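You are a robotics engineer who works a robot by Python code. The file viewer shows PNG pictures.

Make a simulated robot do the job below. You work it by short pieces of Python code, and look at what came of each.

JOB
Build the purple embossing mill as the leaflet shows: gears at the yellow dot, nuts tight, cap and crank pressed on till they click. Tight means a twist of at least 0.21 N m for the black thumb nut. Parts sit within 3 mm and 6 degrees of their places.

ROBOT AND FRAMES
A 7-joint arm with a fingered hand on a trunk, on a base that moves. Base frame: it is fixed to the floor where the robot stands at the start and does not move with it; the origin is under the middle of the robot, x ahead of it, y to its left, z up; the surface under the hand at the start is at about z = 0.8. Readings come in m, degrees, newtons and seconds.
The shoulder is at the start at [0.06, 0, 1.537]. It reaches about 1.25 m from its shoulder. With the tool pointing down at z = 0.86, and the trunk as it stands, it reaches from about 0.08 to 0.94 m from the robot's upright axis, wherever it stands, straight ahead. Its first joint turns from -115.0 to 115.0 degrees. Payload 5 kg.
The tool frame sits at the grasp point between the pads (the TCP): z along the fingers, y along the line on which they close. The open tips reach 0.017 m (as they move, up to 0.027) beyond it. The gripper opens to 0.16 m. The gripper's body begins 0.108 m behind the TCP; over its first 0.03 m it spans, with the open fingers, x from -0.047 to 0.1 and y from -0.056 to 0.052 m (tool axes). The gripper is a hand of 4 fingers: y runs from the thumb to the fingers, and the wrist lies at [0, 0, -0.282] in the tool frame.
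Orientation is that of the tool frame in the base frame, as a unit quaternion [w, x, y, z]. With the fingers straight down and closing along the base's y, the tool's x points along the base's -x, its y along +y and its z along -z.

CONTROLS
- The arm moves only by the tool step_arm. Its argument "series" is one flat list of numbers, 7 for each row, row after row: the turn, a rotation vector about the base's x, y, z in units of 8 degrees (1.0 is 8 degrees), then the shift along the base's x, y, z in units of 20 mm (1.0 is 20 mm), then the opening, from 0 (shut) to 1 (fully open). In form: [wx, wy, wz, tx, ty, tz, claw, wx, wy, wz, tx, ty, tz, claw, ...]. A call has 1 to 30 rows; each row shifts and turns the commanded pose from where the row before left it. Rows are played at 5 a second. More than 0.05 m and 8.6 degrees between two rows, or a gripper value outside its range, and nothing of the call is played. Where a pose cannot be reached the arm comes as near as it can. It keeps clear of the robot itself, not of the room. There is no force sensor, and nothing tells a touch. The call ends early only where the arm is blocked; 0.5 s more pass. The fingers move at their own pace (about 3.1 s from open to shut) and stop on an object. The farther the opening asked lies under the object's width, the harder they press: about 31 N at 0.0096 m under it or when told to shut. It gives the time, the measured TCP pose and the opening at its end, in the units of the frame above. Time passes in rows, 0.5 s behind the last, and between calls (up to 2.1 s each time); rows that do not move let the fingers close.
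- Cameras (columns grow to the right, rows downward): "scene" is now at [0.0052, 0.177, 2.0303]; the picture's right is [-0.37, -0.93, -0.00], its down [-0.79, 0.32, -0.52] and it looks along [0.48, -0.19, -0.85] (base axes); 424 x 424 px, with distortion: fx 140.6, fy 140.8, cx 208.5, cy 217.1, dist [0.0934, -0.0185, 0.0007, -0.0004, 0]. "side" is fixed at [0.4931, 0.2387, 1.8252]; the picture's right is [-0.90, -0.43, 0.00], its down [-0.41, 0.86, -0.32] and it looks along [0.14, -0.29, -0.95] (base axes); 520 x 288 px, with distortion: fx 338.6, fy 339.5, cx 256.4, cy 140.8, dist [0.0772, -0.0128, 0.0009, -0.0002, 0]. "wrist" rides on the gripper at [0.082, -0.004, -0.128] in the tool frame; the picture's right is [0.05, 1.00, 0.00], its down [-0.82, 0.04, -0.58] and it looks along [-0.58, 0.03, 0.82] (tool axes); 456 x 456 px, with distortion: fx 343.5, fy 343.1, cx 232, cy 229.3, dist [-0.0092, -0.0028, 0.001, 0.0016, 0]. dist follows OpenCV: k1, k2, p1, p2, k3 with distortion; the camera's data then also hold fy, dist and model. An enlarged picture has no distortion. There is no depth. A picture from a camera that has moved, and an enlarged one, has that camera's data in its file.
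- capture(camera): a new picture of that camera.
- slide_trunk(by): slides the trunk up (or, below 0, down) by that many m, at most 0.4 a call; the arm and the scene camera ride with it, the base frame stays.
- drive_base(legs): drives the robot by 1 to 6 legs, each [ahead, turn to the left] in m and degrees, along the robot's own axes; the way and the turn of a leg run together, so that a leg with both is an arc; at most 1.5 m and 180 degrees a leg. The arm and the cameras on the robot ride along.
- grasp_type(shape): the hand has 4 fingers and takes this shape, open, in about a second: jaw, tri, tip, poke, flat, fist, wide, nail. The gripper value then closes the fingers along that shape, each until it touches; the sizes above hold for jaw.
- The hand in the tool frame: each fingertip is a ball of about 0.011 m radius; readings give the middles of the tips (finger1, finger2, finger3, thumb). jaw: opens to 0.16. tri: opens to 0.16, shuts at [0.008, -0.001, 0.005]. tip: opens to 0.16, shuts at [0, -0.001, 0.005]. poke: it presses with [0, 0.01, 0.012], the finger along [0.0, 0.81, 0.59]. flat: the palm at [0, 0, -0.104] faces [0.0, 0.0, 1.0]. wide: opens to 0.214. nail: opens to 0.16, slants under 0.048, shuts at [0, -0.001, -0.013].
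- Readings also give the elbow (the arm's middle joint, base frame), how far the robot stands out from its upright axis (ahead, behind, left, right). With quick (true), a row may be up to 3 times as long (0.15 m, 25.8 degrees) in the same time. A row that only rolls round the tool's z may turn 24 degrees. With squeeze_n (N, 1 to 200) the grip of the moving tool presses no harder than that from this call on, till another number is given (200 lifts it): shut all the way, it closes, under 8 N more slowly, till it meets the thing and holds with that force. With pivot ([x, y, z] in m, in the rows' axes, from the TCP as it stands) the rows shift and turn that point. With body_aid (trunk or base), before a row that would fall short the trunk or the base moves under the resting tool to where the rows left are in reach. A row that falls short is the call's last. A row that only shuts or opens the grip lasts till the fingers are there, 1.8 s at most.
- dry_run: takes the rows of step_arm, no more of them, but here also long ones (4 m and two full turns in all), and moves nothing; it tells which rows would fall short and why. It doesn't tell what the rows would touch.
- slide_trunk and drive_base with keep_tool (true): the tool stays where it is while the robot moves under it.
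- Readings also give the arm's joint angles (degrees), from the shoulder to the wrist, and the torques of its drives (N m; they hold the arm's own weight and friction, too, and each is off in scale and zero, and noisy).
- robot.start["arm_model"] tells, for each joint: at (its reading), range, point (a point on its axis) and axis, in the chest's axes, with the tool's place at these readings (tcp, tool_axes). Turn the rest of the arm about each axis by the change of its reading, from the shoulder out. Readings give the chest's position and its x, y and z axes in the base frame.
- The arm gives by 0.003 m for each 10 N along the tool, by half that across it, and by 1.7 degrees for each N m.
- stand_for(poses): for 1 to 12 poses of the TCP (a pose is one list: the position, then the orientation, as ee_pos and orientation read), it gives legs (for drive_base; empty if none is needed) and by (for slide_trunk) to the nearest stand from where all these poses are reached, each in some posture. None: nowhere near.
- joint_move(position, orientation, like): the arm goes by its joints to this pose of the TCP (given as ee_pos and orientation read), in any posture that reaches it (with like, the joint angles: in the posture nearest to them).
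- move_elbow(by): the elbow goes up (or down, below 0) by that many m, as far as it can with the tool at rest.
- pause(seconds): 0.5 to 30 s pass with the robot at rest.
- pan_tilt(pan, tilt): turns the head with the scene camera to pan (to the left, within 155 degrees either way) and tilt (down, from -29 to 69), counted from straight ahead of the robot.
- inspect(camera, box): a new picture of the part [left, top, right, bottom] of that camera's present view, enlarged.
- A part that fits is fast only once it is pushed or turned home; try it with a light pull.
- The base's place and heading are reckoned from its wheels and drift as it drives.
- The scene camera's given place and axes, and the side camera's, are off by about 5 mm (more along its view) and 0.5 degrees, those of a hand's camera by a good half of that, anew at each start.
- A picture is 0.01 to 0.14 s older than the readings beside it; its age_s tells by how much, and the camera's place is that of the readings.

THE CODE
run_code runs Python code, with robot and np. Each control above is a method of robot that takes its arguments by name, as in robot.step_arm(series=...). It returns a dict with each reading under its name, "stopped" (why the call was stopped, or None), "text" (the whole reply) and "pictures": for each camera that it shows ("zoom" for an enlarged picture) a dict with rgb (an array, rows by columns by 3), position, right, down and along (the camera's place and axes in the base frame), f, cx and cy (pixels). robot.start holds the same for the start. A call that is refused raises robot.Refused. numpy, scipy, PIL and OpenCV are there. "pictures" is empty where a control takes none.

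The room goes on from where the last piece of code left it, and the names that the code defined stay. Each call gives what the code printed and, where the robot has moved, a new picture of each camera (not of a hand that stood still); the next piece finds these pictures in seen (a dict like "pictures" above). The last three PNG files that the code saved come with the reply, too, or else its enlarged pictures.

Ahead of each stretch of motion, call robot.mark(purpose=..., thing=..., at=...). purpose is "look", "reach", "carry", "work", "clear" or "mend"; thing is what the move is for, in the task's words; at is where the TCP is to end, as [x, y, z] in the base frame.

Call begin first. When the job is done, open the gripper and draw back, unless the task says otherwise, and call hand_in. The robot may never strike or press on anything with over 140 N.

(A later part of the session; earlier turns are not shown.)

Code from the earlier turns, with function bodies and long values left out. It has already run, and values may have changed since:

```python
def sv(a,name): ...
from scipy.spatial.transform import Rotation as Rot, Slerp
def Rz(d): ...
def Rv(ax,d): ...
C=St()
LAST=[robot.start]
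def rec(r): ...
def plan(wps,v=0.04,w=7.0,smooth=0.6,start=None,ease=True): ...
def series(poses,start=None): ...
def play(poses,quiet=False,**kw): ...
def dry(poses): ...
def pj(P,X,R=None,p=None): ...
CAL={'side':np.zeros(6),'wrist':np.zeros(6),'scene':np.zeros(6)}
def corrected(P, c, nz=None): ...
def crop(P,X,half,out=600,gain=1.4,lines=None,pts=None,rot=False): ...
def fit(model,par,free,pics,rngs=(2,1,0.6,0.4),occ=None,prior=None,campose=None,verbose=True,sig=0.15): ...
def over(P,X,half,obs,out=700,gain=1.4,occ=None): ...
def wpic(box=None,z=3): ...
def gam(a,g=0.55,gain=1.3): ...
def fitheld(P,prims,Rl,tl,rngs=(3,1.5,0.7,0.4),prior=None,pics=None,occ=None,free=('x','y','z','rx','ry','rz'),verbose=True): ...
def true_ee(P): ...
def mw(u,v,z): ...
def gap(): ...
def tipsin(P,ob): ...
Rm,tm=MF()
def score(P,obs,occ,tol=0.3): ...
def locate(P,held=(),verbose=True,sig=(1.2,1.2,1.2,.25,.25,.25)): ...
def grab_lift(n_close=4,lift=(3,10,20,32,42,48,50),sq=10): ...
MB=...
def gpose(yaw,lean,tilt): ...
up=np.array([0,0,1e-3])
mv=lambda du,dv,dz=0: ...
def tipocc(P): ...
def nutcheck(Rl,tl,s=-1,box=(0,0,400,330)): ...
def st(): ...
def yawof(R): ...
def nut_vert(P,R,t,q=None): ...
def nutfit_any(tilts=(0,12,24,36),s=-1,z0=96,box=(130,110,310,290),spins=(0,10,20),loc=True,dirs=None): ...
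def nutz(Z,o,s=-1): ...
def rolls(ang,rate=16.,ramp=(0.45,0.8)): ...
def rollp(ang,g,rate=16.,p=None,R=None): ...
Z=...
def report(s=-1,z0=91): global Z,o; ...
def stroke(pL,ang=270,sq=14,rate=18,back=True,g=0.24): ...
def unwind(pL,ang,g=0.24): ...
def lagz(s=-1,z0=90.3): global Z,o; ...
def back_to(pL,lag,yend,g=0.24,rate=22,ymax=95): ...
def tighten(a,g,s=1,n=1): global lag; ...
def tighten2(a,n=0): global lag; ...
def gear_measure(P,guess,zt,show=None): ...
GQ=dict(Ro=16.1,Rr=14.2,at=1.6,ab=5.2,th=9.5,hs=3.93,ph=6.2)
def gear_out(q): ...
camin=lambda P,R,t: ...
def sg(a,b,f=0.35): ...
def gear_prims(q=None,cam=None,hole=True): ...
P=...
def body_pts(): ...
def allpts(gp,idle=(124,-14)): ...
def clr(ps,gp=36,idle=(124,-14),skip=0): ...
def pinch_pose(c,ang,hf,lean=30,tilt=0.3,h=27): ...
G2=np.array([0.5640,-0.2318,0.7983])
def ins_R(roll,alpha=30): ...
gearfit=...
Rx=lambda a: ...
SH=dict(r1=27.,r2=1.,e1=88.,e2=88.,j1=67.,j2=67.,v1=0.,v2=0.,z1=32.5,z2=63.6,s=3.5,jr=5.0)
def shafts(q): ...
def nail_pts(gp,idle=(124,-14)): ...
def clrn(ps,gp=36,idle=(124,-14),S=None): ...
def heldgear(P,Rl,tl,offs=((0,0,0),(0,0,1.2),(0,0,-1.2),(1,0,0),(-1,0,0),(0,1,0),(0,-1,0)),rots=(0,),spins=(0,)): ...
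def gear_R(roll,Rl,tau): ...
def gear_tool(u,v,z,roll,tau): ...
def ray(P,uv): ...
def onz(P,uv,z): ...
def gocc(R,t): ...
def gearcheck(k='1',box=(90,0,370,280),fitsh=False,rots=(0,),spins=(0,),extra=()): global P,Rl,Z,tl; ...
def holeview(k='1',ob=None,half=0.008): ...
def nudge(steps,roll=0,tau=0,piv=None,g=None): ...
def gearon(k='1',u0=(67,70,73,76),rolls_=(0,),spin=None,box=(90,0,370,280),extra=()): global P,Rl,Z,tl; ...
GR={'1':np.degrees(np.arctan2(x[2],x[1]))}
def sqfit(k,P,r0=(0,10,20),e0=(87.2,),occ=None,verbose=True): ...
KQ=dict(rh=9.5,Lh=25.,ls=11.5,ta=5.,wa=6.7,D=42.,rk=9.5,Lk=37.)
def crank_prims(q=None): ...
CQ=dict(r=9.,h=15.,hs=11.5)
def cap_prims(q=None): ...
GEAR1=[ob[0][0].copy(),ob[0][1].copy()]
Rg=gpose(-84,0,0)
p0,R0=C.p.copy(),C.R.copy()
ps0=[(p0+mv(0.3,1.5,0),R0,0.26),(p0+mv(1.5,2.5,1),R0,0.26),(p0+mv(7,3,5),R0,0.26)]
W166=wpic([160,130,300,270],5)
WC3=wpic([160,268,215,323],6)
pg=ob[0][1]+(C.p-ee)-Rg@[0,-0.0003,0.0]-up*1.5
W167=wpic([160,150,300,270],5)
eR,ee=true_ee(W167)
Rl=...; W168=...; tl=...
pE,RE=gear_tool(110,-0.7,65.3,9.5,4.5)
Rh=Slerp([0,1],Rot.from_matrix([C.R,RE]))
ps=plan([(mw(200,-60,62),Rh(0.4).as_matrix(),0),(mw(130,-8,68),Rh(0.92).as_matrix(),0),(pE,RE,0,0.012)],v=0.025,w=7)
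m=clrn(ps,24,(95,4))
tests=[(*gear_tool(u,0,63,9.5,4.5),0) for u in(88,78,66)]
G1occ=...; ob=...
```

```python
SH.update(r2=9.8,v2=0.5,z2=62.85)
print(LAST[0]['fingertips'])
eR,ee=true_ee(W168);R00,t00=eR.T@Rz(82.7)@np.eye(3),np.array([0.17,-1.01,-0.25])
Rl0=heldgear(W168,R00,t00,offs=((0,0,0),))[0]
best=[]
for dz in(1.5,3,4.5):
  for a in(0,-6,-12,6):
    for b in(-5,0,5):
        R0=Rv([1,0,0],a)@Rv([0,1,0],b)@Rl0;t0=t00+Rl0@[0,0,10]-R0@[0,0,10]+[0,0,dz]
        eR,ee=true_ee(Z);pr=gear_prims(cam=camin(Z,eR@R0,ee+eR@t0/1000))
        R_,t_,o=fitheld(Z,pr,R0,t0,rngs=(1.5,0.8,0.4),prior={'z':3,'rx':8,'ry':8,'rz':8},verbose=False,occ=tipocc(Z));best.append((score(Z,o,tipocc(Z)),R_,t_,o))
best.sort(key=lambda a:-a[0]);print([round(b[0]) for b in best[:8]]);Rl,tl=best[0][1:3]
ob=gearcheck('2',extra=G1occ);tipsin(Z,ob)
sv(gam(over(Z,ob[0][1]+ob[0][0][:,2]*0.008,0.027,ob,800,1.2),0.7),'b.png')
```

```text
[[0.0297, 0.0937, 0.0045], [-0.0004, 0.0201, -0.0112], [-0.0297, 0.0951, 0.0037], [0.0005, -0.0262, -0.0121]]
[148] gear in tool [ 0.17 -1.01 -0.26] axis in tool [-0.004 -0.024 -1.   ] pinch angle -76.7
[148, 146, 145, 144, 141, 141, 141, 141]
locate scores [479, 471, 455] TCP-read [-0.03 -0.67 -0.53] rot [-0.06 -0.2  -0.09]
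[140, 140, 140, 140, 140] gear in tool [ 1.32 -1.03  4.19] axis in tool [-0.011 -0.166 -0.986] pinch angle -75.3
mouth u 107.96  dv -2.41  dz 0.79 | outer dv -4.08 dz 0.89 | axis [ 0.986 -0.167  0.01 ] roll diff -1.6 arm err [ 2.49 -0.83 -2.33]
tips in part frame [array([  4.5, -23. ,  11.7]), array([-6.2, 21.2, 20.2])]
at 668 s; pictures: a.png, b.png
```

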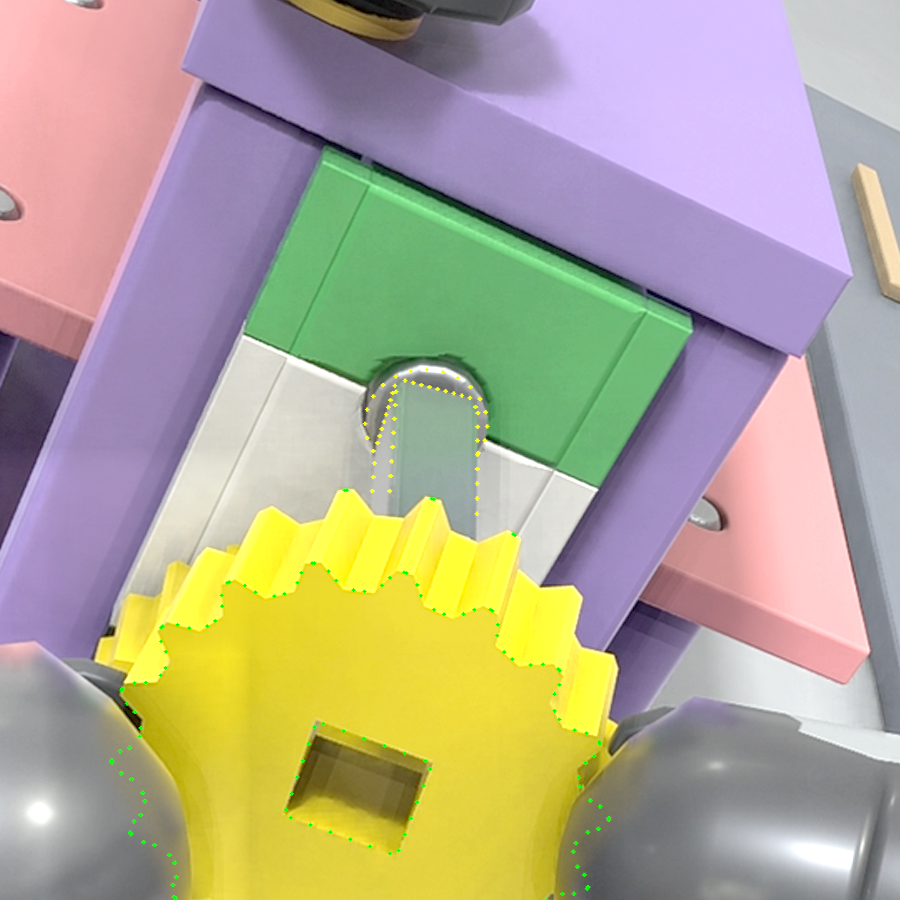

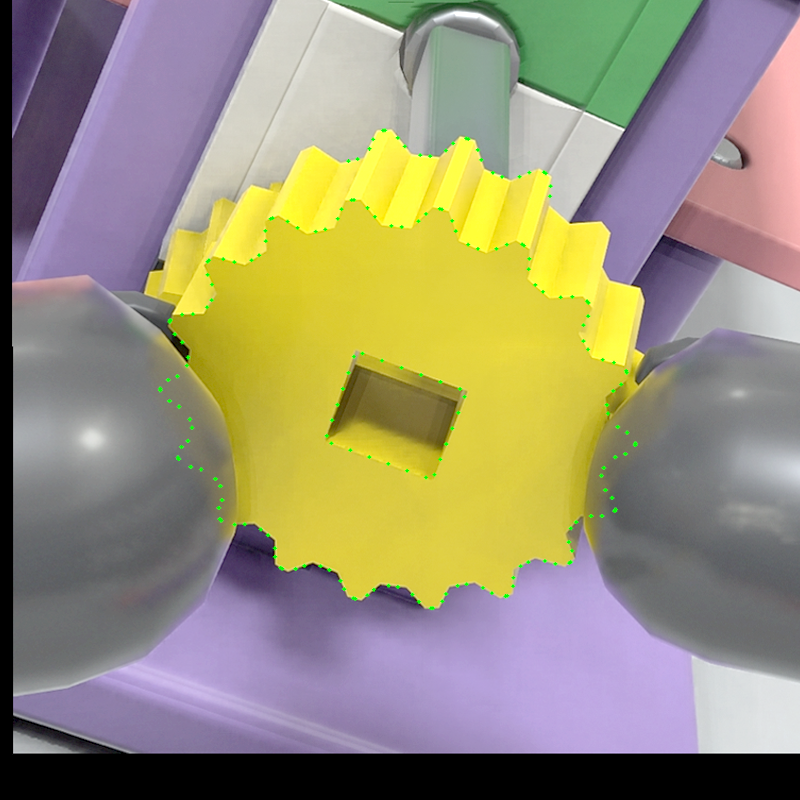

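```python
def to_gear(u,dv,dz,roll,tau,k='2',v=0.008,w=4):
    p,R=gear_tool(u,SH['v'+k]+dv,SH['z'+k]+dz,roll,tau);eR,ee=true_ee(Z)
    return p+(C.p-ee),R@eR.T@C.R
p,R=to_gear(92.5,-0.4,0,9.8,2.0);print(np.round(Rm.T@R,2),np.round(Rm.T@(p-C.p)*1000,1))
ps=plan([(p,R,0)],v=0.006,w=3.5);clrn(ps,23,(95,4));dry(ps)
play(ps,quiet=True);st();print(LAST[0]['fingertips'])
ob=gearcheck('2',extra=G1occ);tipsin(Z,ob)
```

```text
[[-0.04 -0.17 -0.98]
 [-0.42  0.89 -0.14]
 [ 0.9   0.41 -0.11]] [-15.7   2.7  -0.6]
mill [23, 19, 16, 14, 14]
table [32, 32, 33, 33, 34]
5 rows: every row is in reach
t 669.7 cmd [94.   3.  64.9] err [ 2.9 -0.3 -1.9] rot [ 0.1  0.4 -0.3] gap 22.3 tau [0.82, -43.52, 12.84, -3.22, 1.48, 1.6, 0.06] None
[[0.0297, 0.0937, 0.0045], [-0.0004, 0.0201, -0.0112], [-0.0297, 0.0951, 0.0037], [0.0005, -0.0262, -0.0121]]
locate scores [473, 470, 450] TCP-read [-0.61  0.02 -1.11] rot [-0.19 -0.21 -0.37]
[139, 139, 138, 138, 138] gear in tool [ 1.35 -1.02  4.16] axis in tool [-0.012 -0.167 -0.986] pinch angle -75.2
mouth u 92.97  dv -0.46  dz -0.62 | outer dv -0.65 dz -0.29 | axis [ 0.999 -0.019  0.033] roll diff 0.3 arm err [ 2.94 -0.91 -2.97]
tips in part frame [array([  4.4, -23. ,  11.6]), array([-6.3, 21.2, 20.2])]
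at 670 s; pictures: scene, wrist, side, a.png
```

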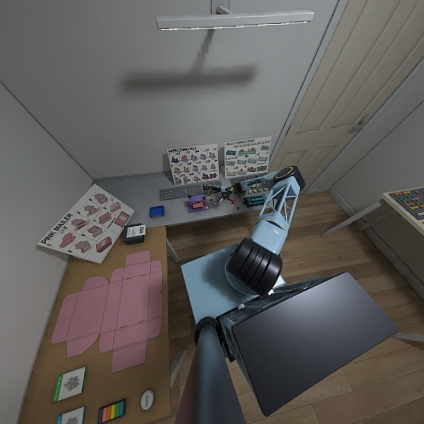

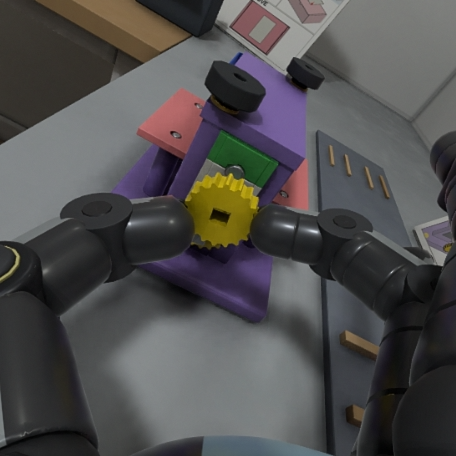

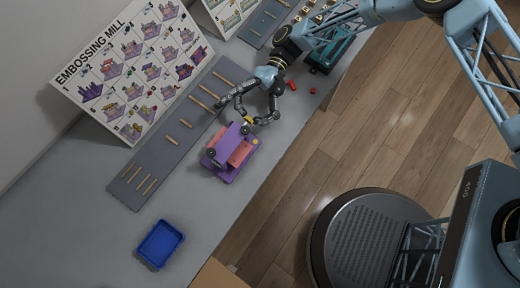

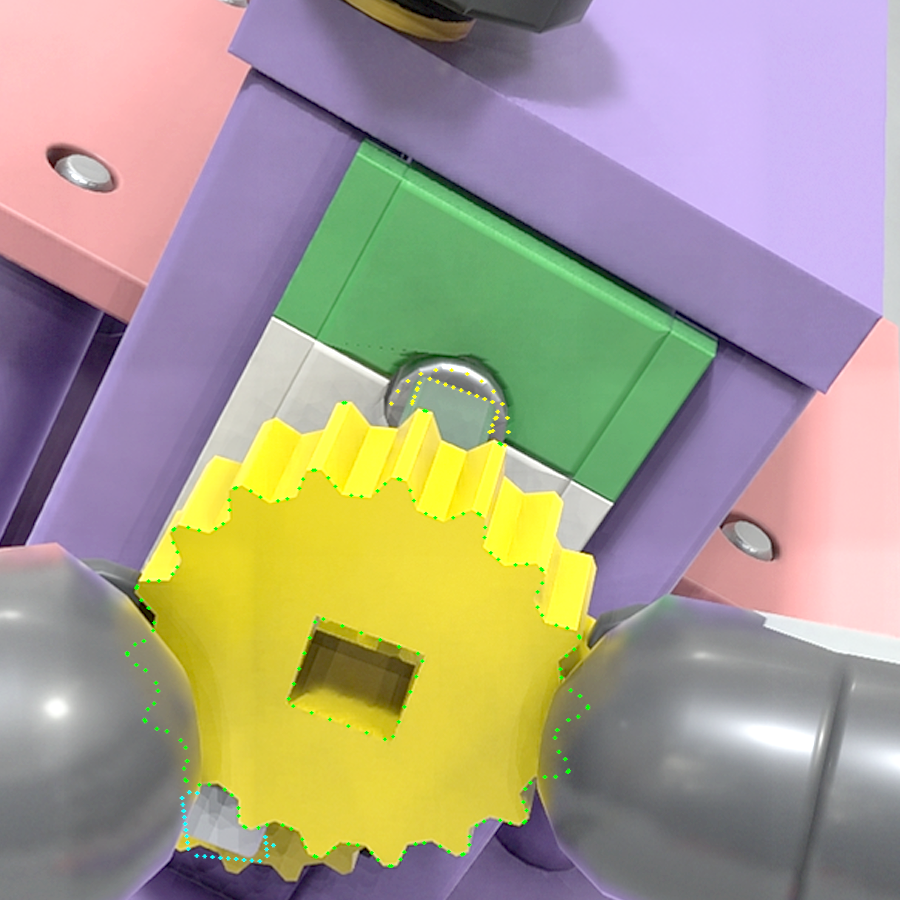

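```python
nudge([(-2,0.1,0.35),(-3.9,0.1,0.35)]);st()
ob=gearcheck('2',extra=G1occ)
def holeview(k='1',ob=None,half=0.008):
    c=ob[0][1]+ob[0][0][:,2]*0.008;uv=pj(P,c[None])[0]
    H=wpic([201,196,239,234],6);H.p,H.R=P.p.copy(),P.R.copy()
    a=gam(crop(H,c,half,600,2.0),0.6)
    s=shafts(SH)[int(k)-1];e=SH['e'+k];S=[(3.4,3.4),(-3.4,3.4),(-3.4,-3.4),(3.4,-3.4)]
    end=[(s[0],s[1],[('seg',(e,*S[i]),(e,*S[(i+1)%4]),14) for i in range(4)])]
    h=GQ['hs'];Q=[(h,h),(-h,h),(-h,-h),(h,-h)]
    mouth=[(ob[0][0],ob[0][1],[('seg',(*Q[i],0),(*Q[(i+1)%4],0),14) for i in range(4)])]
    b=gam(over(H,c,half,mouth+end,600,2.0),0.6);sv(np.hstack([a,b]),'b.png')
holeview('2',ob)
```

```text
t 670.4 cmd [90.1  3.1 65.2] err [ 2.9  1.2 -3.1] rot [ 0.1  0.4 -0.3] gap 22.3 tau [0.58, -42.61, 12.49, -2.75, 1.53, 1.55, 0.03] None
locate scores [454, 453, 453] TCP-read [-1.29 -0.53  0.47] rot [-0.13 -0.3  -0.33]
[143, 143, 137, 136, 136] gear in tool [ 1.39 -1.01  4.11] axis in tool [-0.012 -0.168 -0.986] pinch angle -75.3
mouth u 89.86  dv 0.53  dz 0.11 | outer dv 0.33 dz 0.43 | axis [ 0.999 -0.02   0.032] roll diff 0.3 arm err [ 3.68 -0.01 -2.64]
at 670 s; pictures: scene, wrist, side, a.png, b.png
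```

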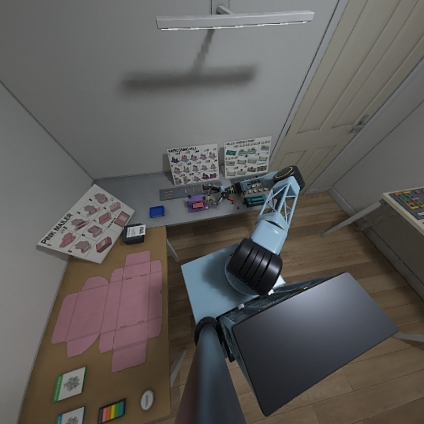

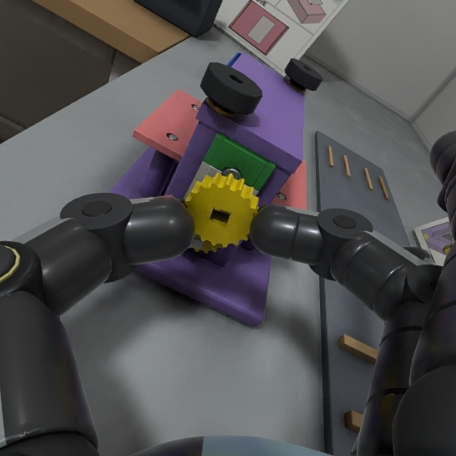

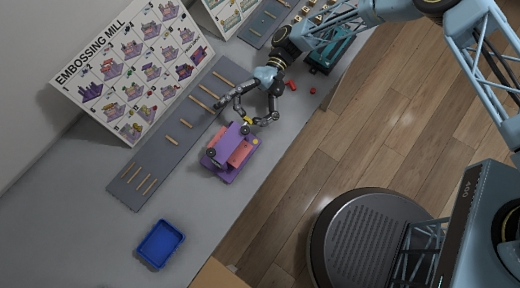

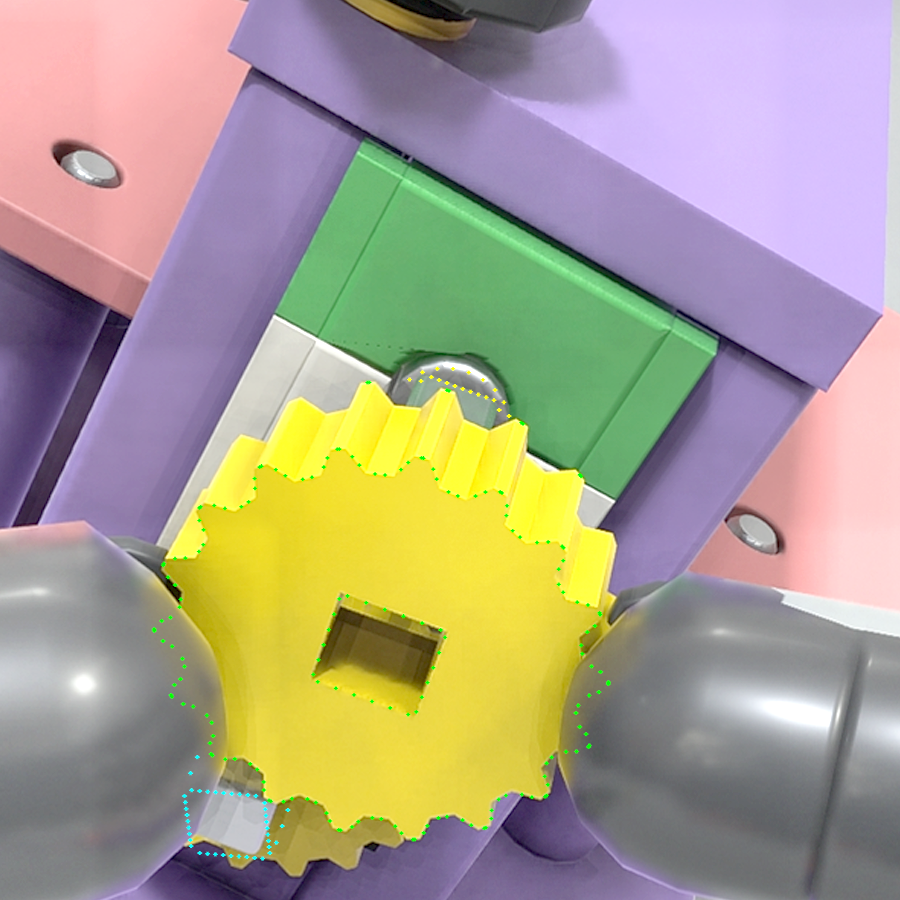

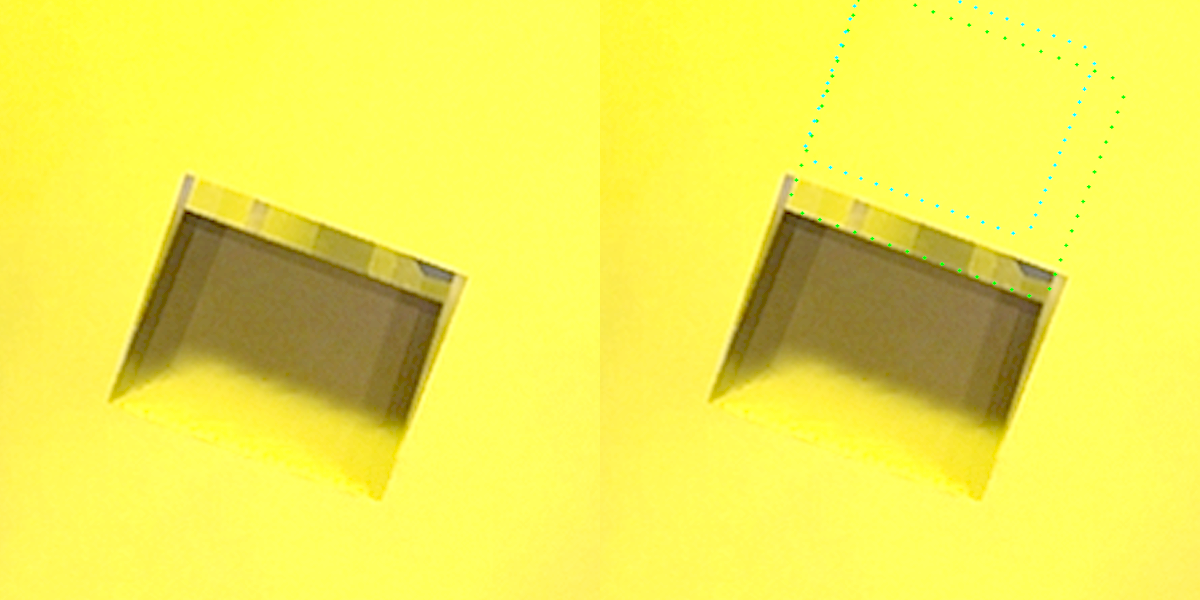

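```python
SH['v2']=0.3
nudge([(-0.6,-0.4,0),(-1.6,-0.4,0)]);st()
ob=gearcheck('2',extra=G1occ);holeview('2',ob)
```

```text
t 671.0 cmd [88.5  2.7 65.2] err [-0.   0.5 -2.6] rot [ 0.1  0.4 -0.3] gap 22.3 tau [0.52, -42.26, 12.64, -3.0, 1.38, 1.69, 0.13] None
locate scores [442, 440, 440] TCP-read [-1.26 -2.49  0.56] rot [-0.15 -0.24 -0.43]
[146, 146, 139, 139, 139] gear in tool [ 1.36 -0.99  4.15] axis in tool [-0.012 -0.168 -0.986] pinch angle -75.3
mouth u 87.15  dv 0.03  dz 0.67 | outer dv -0.18 dz 0.99 | axis [ 0.999 -0.021  0.032] roll diff 0.3 arm err [ 2.62 -0.34 -2.06]
at 671 s; pictures: scene, wrist, side, a.png, b.png
```

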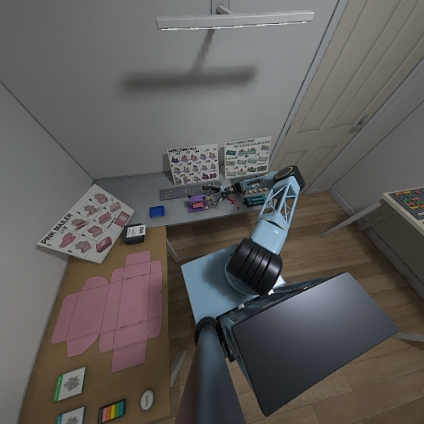

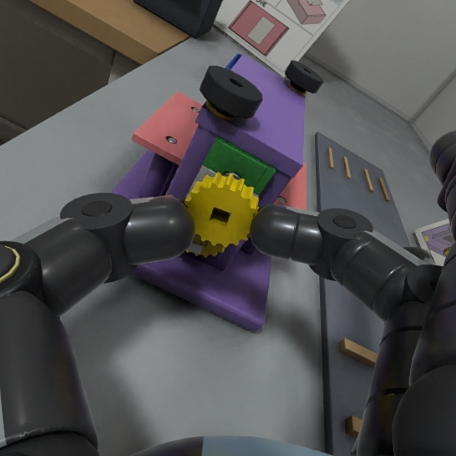

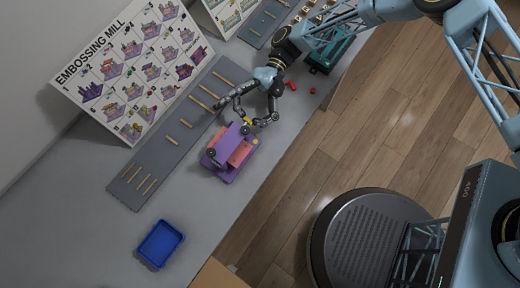

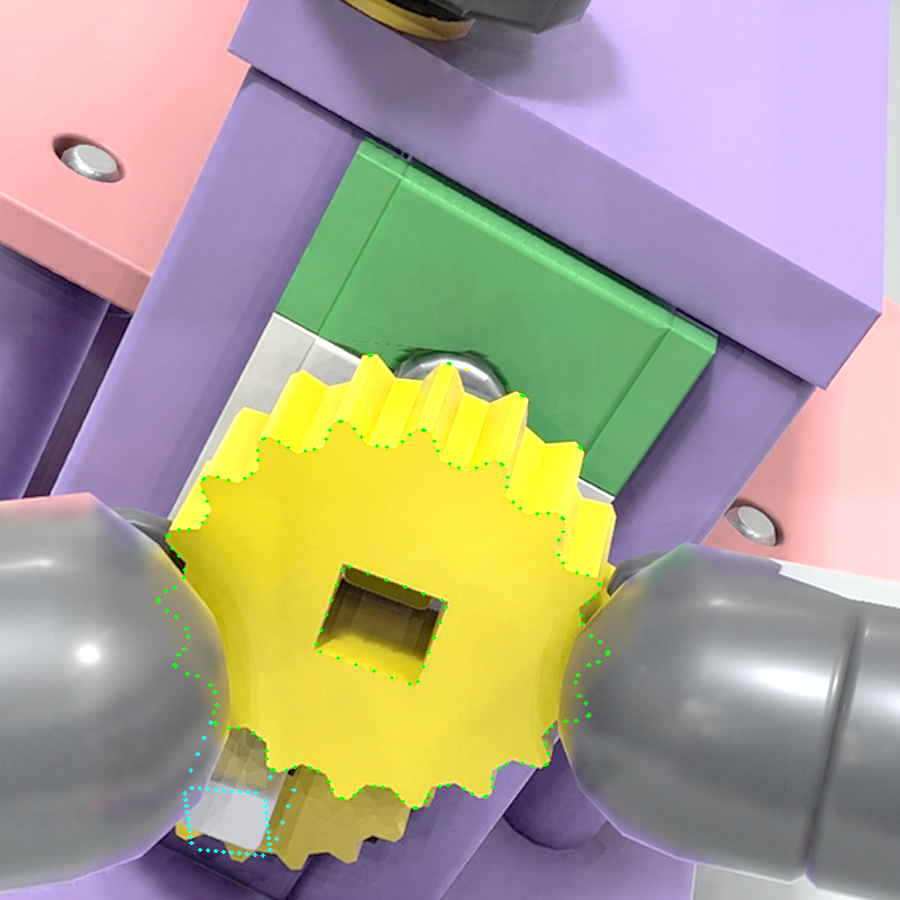

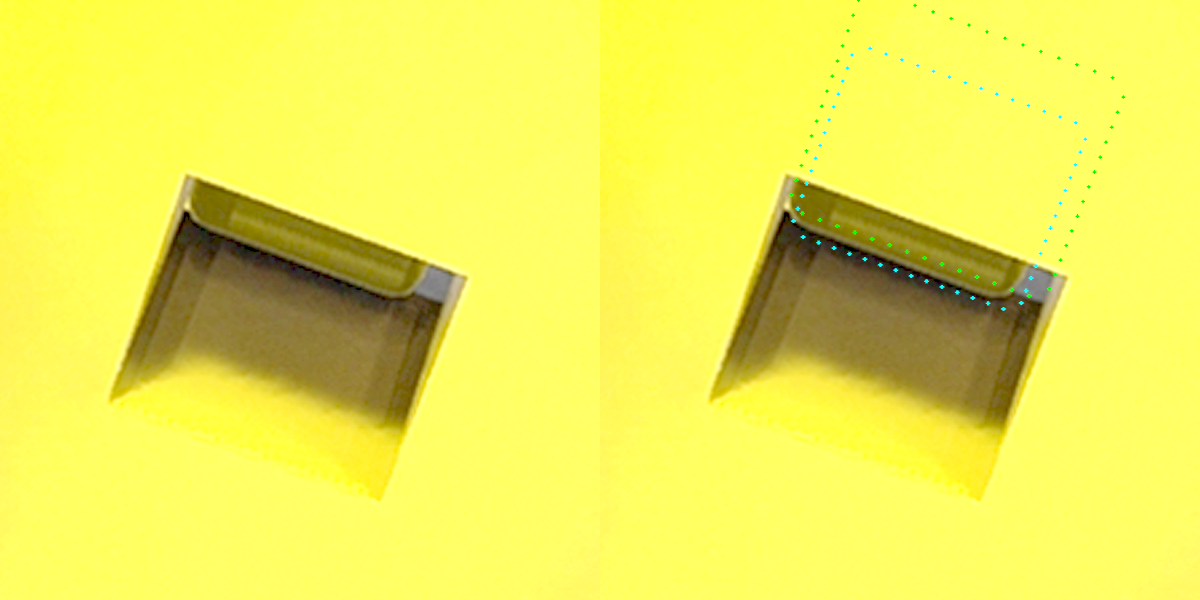

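```python
robot.mark(purpose='work',thing='second yellow gear onto the upper shaft',at=[float(x) for x in C.p+mv(-21.5,-0.3,-0.5)])
nudge([(-1.5,-0.2,-0.25),(-3.5,-0.25,-0.35),(-6,-0.25,-0.4),(-9,-0.25,-0.4)]);st();print(LAST[0]['fingertips'])
ob=gearcheck('2',extra=G1occ);tipsin(Z,ob)
```

```text
t 672.2 cmd [79.5  2.4 64.8] err [ 1.   0.5 -2.3] rot [ 0.1  0.4 -0.3] gap 21.6 tau [0.15, -42.93, 13.02, -2.82, 1.36, 1.41, 0.07] None
[[0.0297, 0.0937, 0.0045], [-0.0004, 0.0201, -0.0112], [-0.0297, 0.0951, 0.0037], [-0.0008, -0.0255, -0.0138]]
locate scores [406, 406, 406] TCP-read [-1.28 -1.82 -0.32] rot [-0.17 -0.2  -0.39]
[149, 148, 141, 141, 141] gear in tool [ 1.74 -0.78  4.05] axis in tool [-0.048 -0.165 -0.985] pinch angle -75.6
mouth u 78.58  dv -0.32  dz 0.14 | outer dv -0.34 dz 0.14 | axis [ 1.    -0.002  0.   ] roll diff 0.2 arm err [ 3.   -0.48 -2.64]
tips in part frame [array([  4.4, -22.7,  11.7]), array([-6.9, 20.3, 21.8])]
at 672 s; pictures: scene, wrist, side, a.png
```

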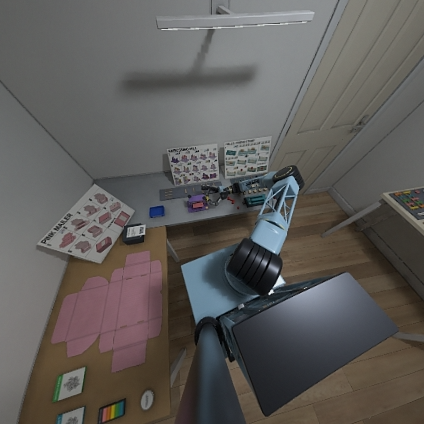

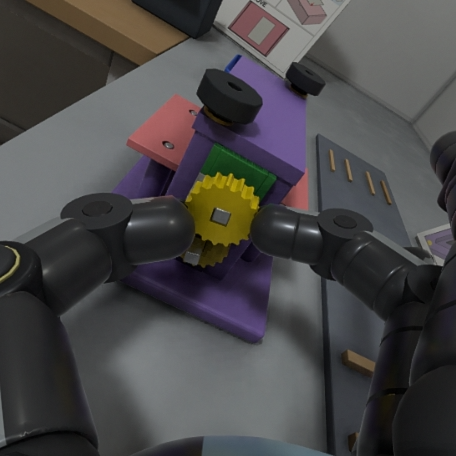

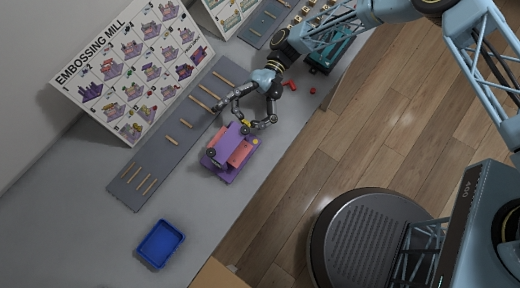

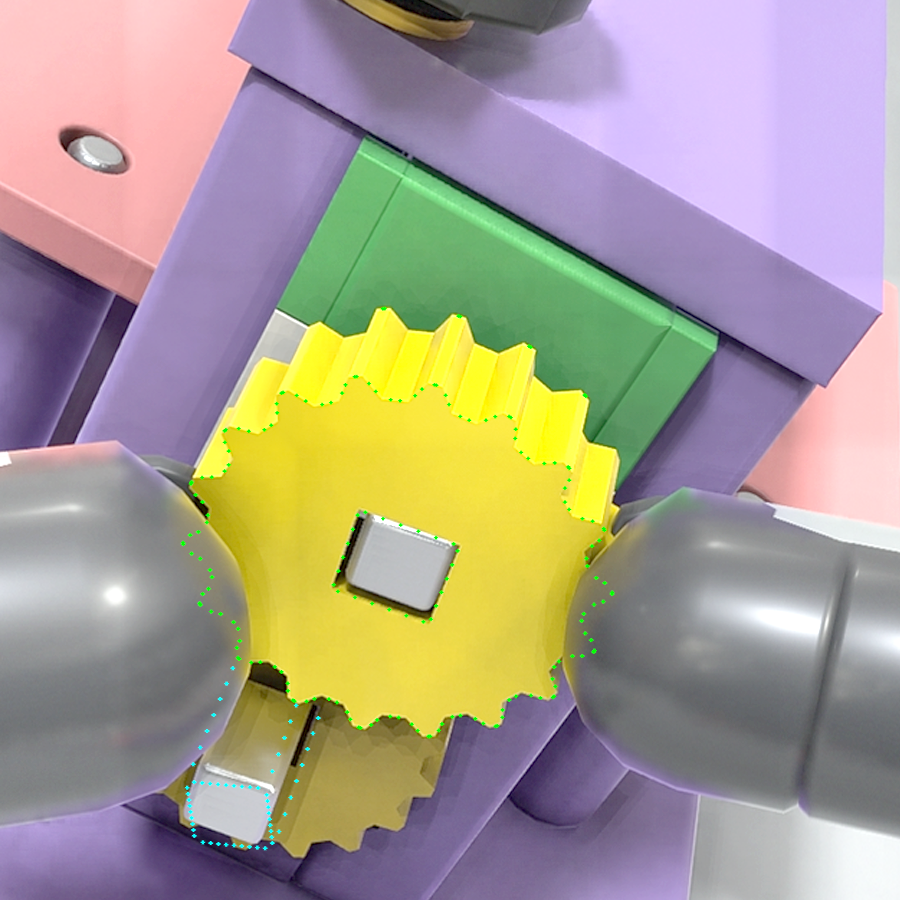

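```python
x=Rm.T@ob[0][0][:,0];GR['2']=np.degrees(np.arctan2(x[2],x[1]));print(GR)
AX2=ob[0][1]+ob[0][0][:,2]*0.005+(C.p-true_ee(Z)[1])+mv(0,0.3,0)
nudge([(-2.5,0.1,0),(-5,0.2,0),(-7.5,0.25,0),(-9.5,0.25,0)],roll=-12.5,piv=AX2);st()
nudge([(-2,0,0),(-3.6,0,0)]);st()
GR['2']-=12
ob=gearon('2',u0=(65.5,67),rolls_=(-3,0,3,6),extra=G1occ);q,s_=sqfit('2',Z,r0=(-4,0,4,8),e0=(87.3,))
sv(gam(over(Z,mw(80,0,63),0.028,ob+s_,800,1.3),0.75),'b.png')
```

```text
{'1': np.float64(89.47766726653578), '2': np.float64(99.97428337684653)}
t 673.2 cmd [70.   2.4 64.5] err [ 1.6  0.4 -2.4] rot [ 0.1  0.2 -0.1] gap 21.6 tau [-0.48, -42.49, 12.22, -3.72, 1.59, 1.79, 0.1] None
t 674.0 cmd [66.4  2.4 64.5] err [ 1.9  0.2 -2.5] rot [0.1 0.1 0. ] gap 21.6 tau [-0.81, -42.92, 13.33, -2.8, 1.83, 1.11, 0.06] None
[127, 127, 126, 120, 120] {'u': 65.43, 'v': 0.81, 'z': 0.27, 'r': -0.38, 'a': 0.21, 'b': 0.04} square at -2.4 arm err [ 2.87  0.48 -2.55]
tips in part frame [array([11.4, 23.9,  3.7]), array([ 21.9, -19.5,  -5.8])]
shaft 2 [(68, {'r': 1.7, 'v': 1.3, 'z': 64.6, 'e': 89.0}), (66, {'r': 1.0, 'v': 1.3, 'z': 63.8, 'e': 88.4}), (65, {'r': 1.4, 'v': 1.3, 'z': 64.3, 'e': 88.7})]
at 674 s; pictures: scene, wrist, side, a.png, b.png
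```

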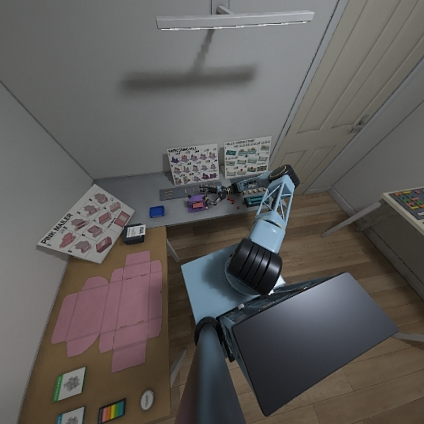

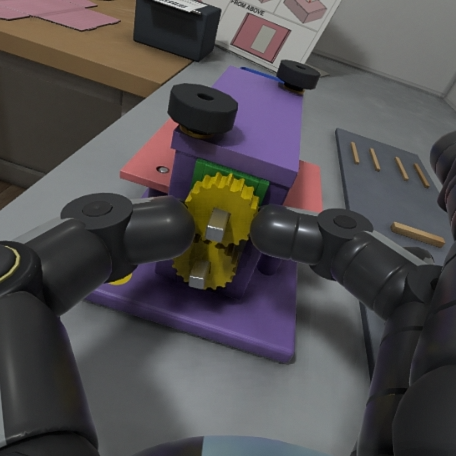

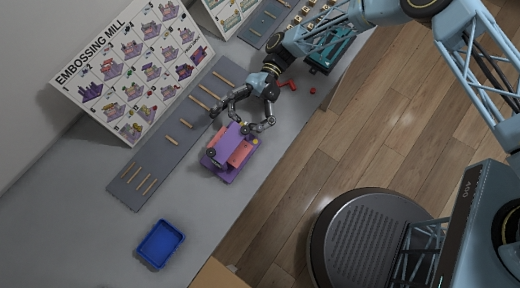

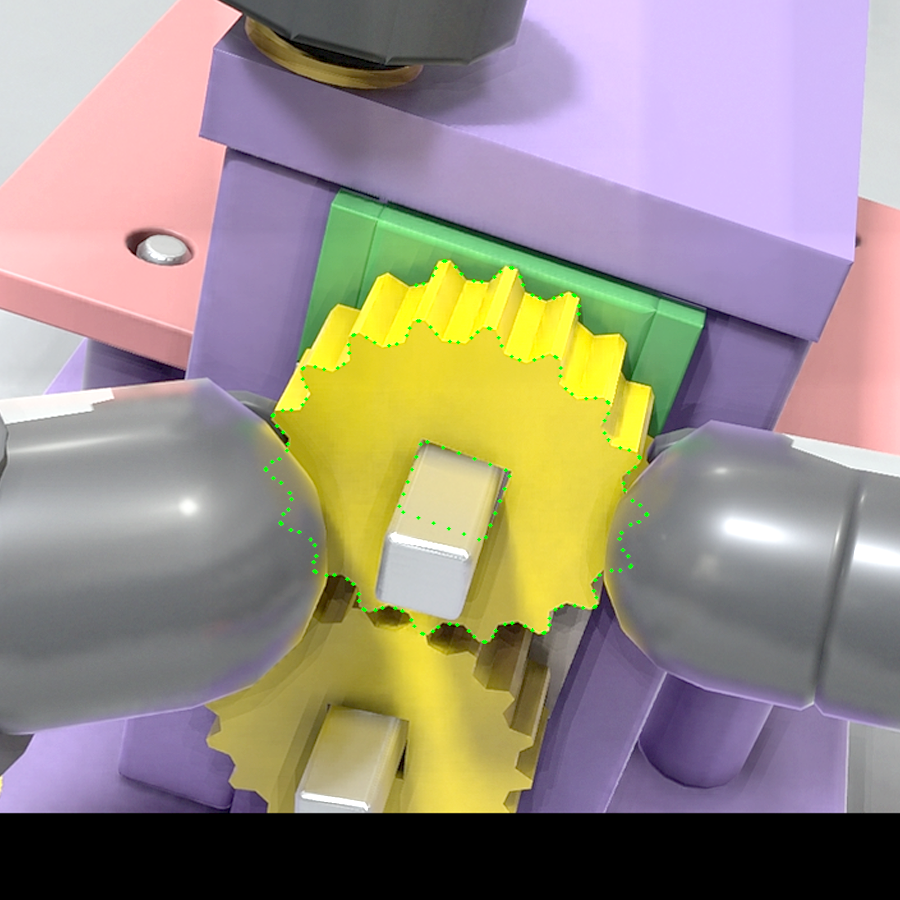

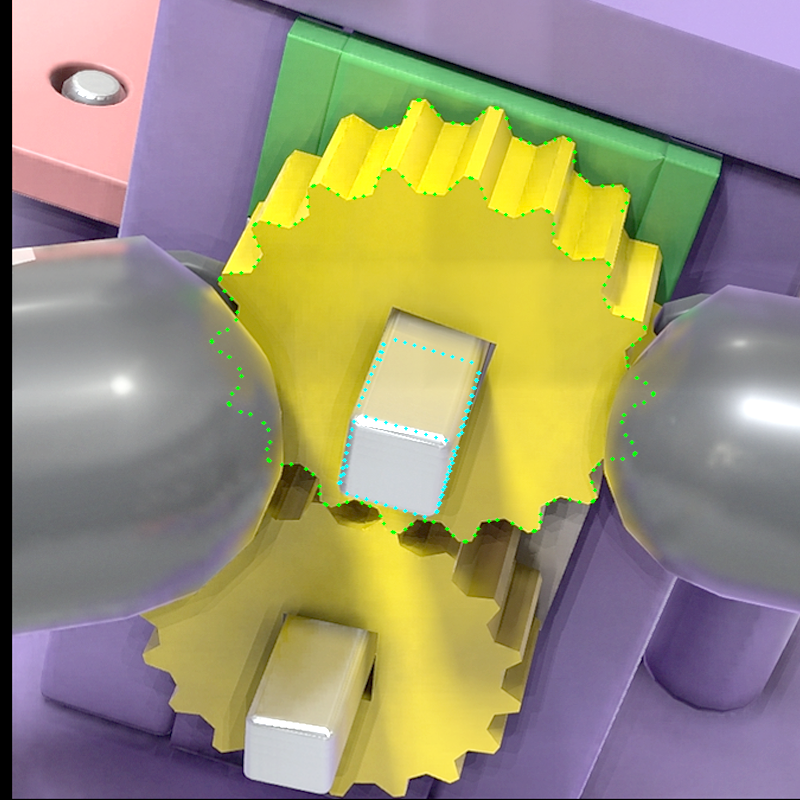

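```python
GEAR2=[ob[0][0].copy(),ob[0][1].copy()];MB.append(((71,0,63),(5,14,14)))
robot.mark(purpose='clear',thing='second yellow gear',at=[float(x) for x in C.p+mv(50,-6,6)])
p0,R0=C.p.copy(),C.R.copy()
play([(p0+mv(0.3,-0.5,0),R0,0.26),(p0+mv(1.0,-0.5,0),R0,0.26)],quiet=True);print(gap());assert gap()>34
Rg=gpose(-45,30,0.3);Rh=Slerp([0,1],Rot.from_matrix([R0,Rg]))
ps=plan([(p0+mv(14,-0.5,0),R0,0.3,0.008),(p0+mv(52,-8,4),Rh(0.08).as_matrix(),0.4)],v=0.018,w=7)
clrn(ps,41);play(ps,quiet=True)
rec(robot.grasp_type(shape='tip'));C.g=1;st()
P=wpic([120,40,340,260],4);Gocc=gocc(*GEAR1)+gocc(*GEAR2);locate(P,Gocc)
Z=wpic([180,90,290,220],6);Z.p,Z.R=P.p.copy(),P.R.copy()
q1,s1=sqfit('1',Z,r0=(-3,3,9),e0=(87.2,));q2,s2=sqfit('2',Z,r0=(-4,2,8),e0=(87.3,))
sv(gam(over(Z,mw(80,0,47),0.036,s1+s2,900,1.3),0.75),'a.png')
```

```text
41.69999999999999
mill [6, 11, 17, 25, 30, 31]
table [34, 36, 42, 51, 56, 57]
t 678.6 cmd [118.4  -5.6  68.5] err [-0.  -0.2 -2. ] rot [-0.1  0.3 -0.4] gap 154.5 tau [0.39, -44.12, 11.82, -3.6, 1.38, 1.61, 0.1] None
locate scores [554, 553, 547] TCP-read [-0.93 -2.31 -0.02] rot [-0.21 -0.13 -0.18]
shaft 1 [(45, {'r': 5.0, 'v': -0.7, 'z': 32.9, 'e': 87.9}), (44, {'r': 4.8, 'v': -0.8, 'z': 32.6, 'e': 87.6}), (38, {'r': 10.5, 'v': -0.5, 'z': 32.6, 'e': 87.9})]
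shaft 2 [(72, {'r': 8.4, 'v': 0.1, 'z': 64.3, 'e': 89.1}), (72, {'r': 8.5, 'v': 0.1, 'z': 64.3, 'e': 89.1}), (72, {'r': 8.4, 'v': 0.1, 'z': 64.3, 'e': 89.1})]
at 679 s; pictures: scene, wrist, side, a.png
```

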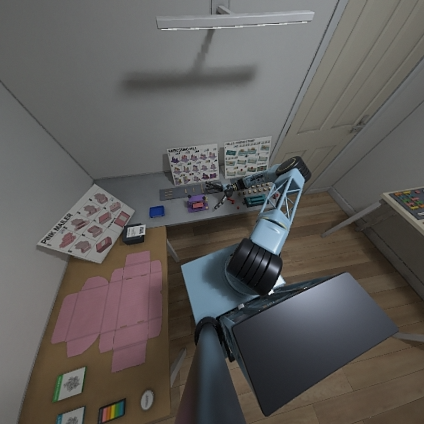

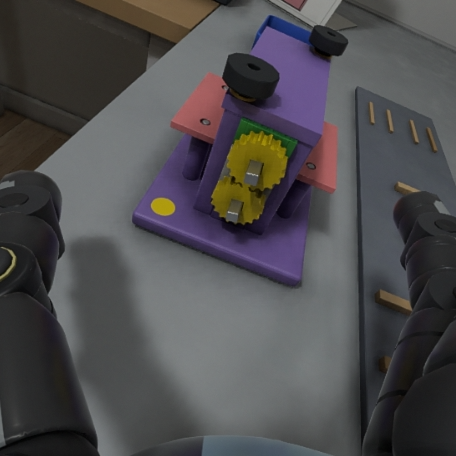

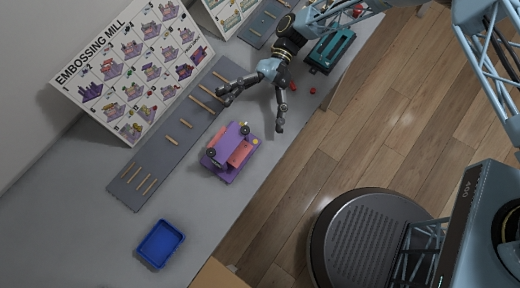

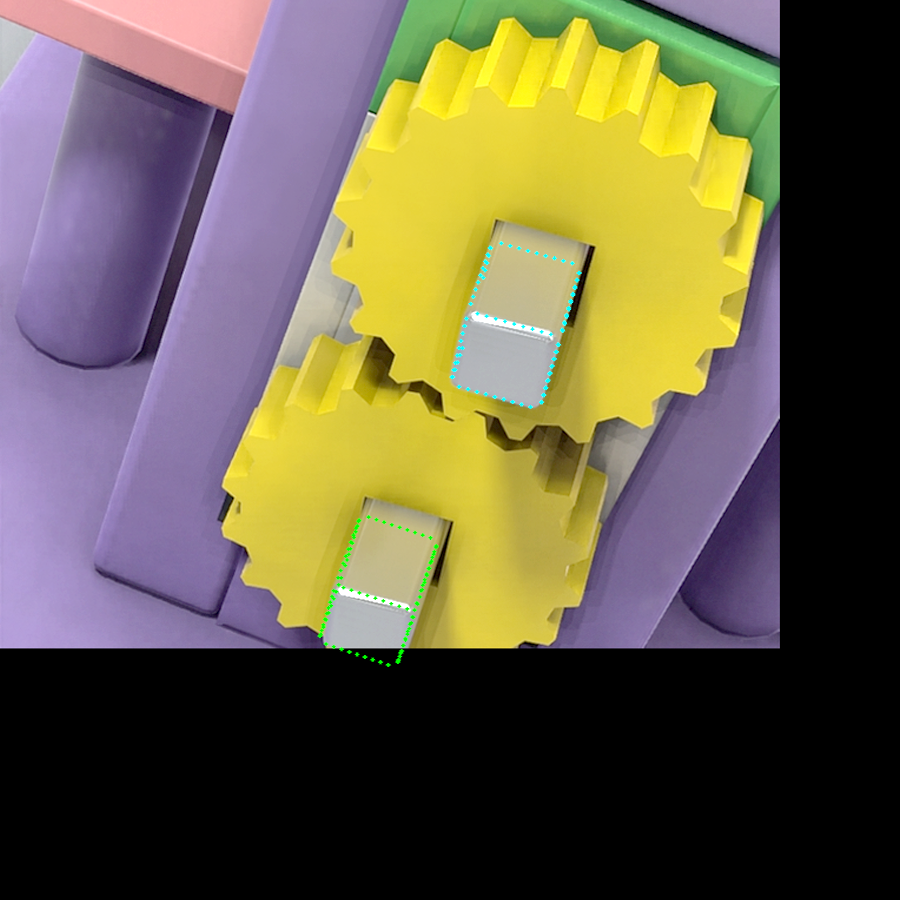

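```python
Z=wpic([200,140,280,235],6);Z.p,Z.R=P.p.copy(),P.R.copy()
def endfit(k,Z,r0=(0,5,10),e=87.3,occ=()):
    res=[]
    for r in r0:
        q=dict(r=r,v=SH['v'+k],z=SH['z'+k],s=3.4)
        m=lambda q:[(Rm@Rx(q['r']),mw(0,q['v'],q['z']),[('box',(e-5,0,0),(5,q['s'],q['s']))])]
        q=fit(m,q,list(q),[Z],rngs=(1.2,0.7,0.4,0.3),occ=list(occ),prior={'s':0.05},verbose=False);res.append((score(Z,m(q),list(occ)),q,m(q)))
    res.sort(key=lambda x:-x[0]);print('shaft',k,[(round(s),{n:round(float(x),2) for n,x in q.items()}) for s,q,_ in res[:3]]);return res[0][1:]
q1,s1=endfit('1',Z);q2,s2=endfit('2',Z)
for k,G in(('1',GEAR1),('2',GEAR2)):
    Zg=wpic([195,120,305,235],5);Zg.p,Zg.R=P.p.copy(),P.R.copy();res=[]
    for a in(0,4,8,12):
        R=Rv(Rm[:,0],a)@G[0];t=G[1];pr=gear_prims(cam=camin(Zg,R,t));q=dict(u=0,v=0,z=0,r=0)
        m=lambda q:[(Rv(Rm[:,0],q['r'])@R,t+mv(q['u'],q['v'],q['z']),pr)]
        q=fit(m,q,list(q),[Zg],rngs=(1,0.6,0.4,0.3),occ=s1+s2,verbose=False);res.append((score(Zg,m(q),s1+s2),m(q)))
    o=max(res,key=lambda x:x[0])[1][0];x=Rm.T@o[0][:,0];G[0],G[1]=o[0],o[1]
    print('gear',k,np.round(Rm.T@(o[1]-tm)*1000,2),'roll',round((np.degrees(np.arctan2(x[2],x[1]))+45)%90-45,1))
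sv(gam(over(Z,mw(80,0,47),0.03,s1+s2,800,1.3),0.75),'a.png')
WC3.p,WC3.R=corrected(WC3,CAL['wrist'])
CAP=np.array([0.5510,-0.3087,0.7983])
pg,Rg=pinch_pose(CAP,45,0.7983+0.0147,h=20);print(pg,yawof(Rg))
Rh=Slerp([0,1],Rot.from_matrix([C.R,Rg]))
ps=plan([(mw(215,-48,85),Rh(0.5).as_matrix(),0.5),(pg+up*62+mv(-14,2),Rg,0.2),(pg+up*26,Rg,0.18,0.012)],v=0.025,w=7.5)
ps=[(p,R,0.18) for p,R,g in ps];dry(ps);clr(ps,100)
S=allpts(30);W=(Rm.T@((pg+(Rg@S[:,:3].T).T/1000)-tm).T).T*1000
for nm,a,b,r in(('hub',(284.7,26.5),(272,5),9),('arm',(273.5,7.5),(312,-15.5),4),('handle',(313.5,-13.5),(296,-43.5),9)):
    a,b=np.array([*a,-4.8]),np.array([*b,-4.8]);f=np.clip((W-a)@(b-a)/((b-a)@(b-a)),0,1);print(nm,round((np.linalg.norm(W-a-f[:,None]*(b-a),axis=1)-S[:,3]-r).min()))
print('max u of low parts',np.round(max(W[i,0]+S[i,3] for i in range(len(S)) if W[i,2]-S[i,3]<25)))
```

```text
shaft 1 [(79, {'r': 5.99, 'v': -0.44, 'z': 32.35, 's': 3.6}), (79, {'r': 6.0, 'v': -0.44, 'z': 32.35, 's': 3.6}), (79, {'r': 5.96, 'v': -0.45, 'z': 32.39, 's': 3.61})]
shaft 2 [(82, {'r': 7.74, 'v': 0.18, 'z': 62.91, 's': 3.57}), (82, {'r': 7.76, 'v': 0.19, 'z': 62.91, 's': 3.57}), (81, {'r': 7.79, 'v': 0.19, 'z': 62.91, 's': 3.57})]
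gear 1 [66.54 -0.06 32.63] roll 9.3
gear 2 [66.58  0.38 63.38] roll 8.9
[ 0.54934529 -0.30681225  0.8180966 ] -43.74141244522059
20 rows: every row is in reach
mill [33, 37, 41, 46, 54, 63, 69, 66, 64, 65, 67, 70, 77, 88, 100, 107, 112, 114, 115, 115]
table [67, 82, 99, 107, 113, 119, 124, 127, 127, 125, 120, 108, 96, 84, 71, 60, 49, 39, 33, 33]
hub 36
arm 43
handle 18
max u of low parts 375.0
at 679 s; pictures: scene, wrist, side, a.png
```

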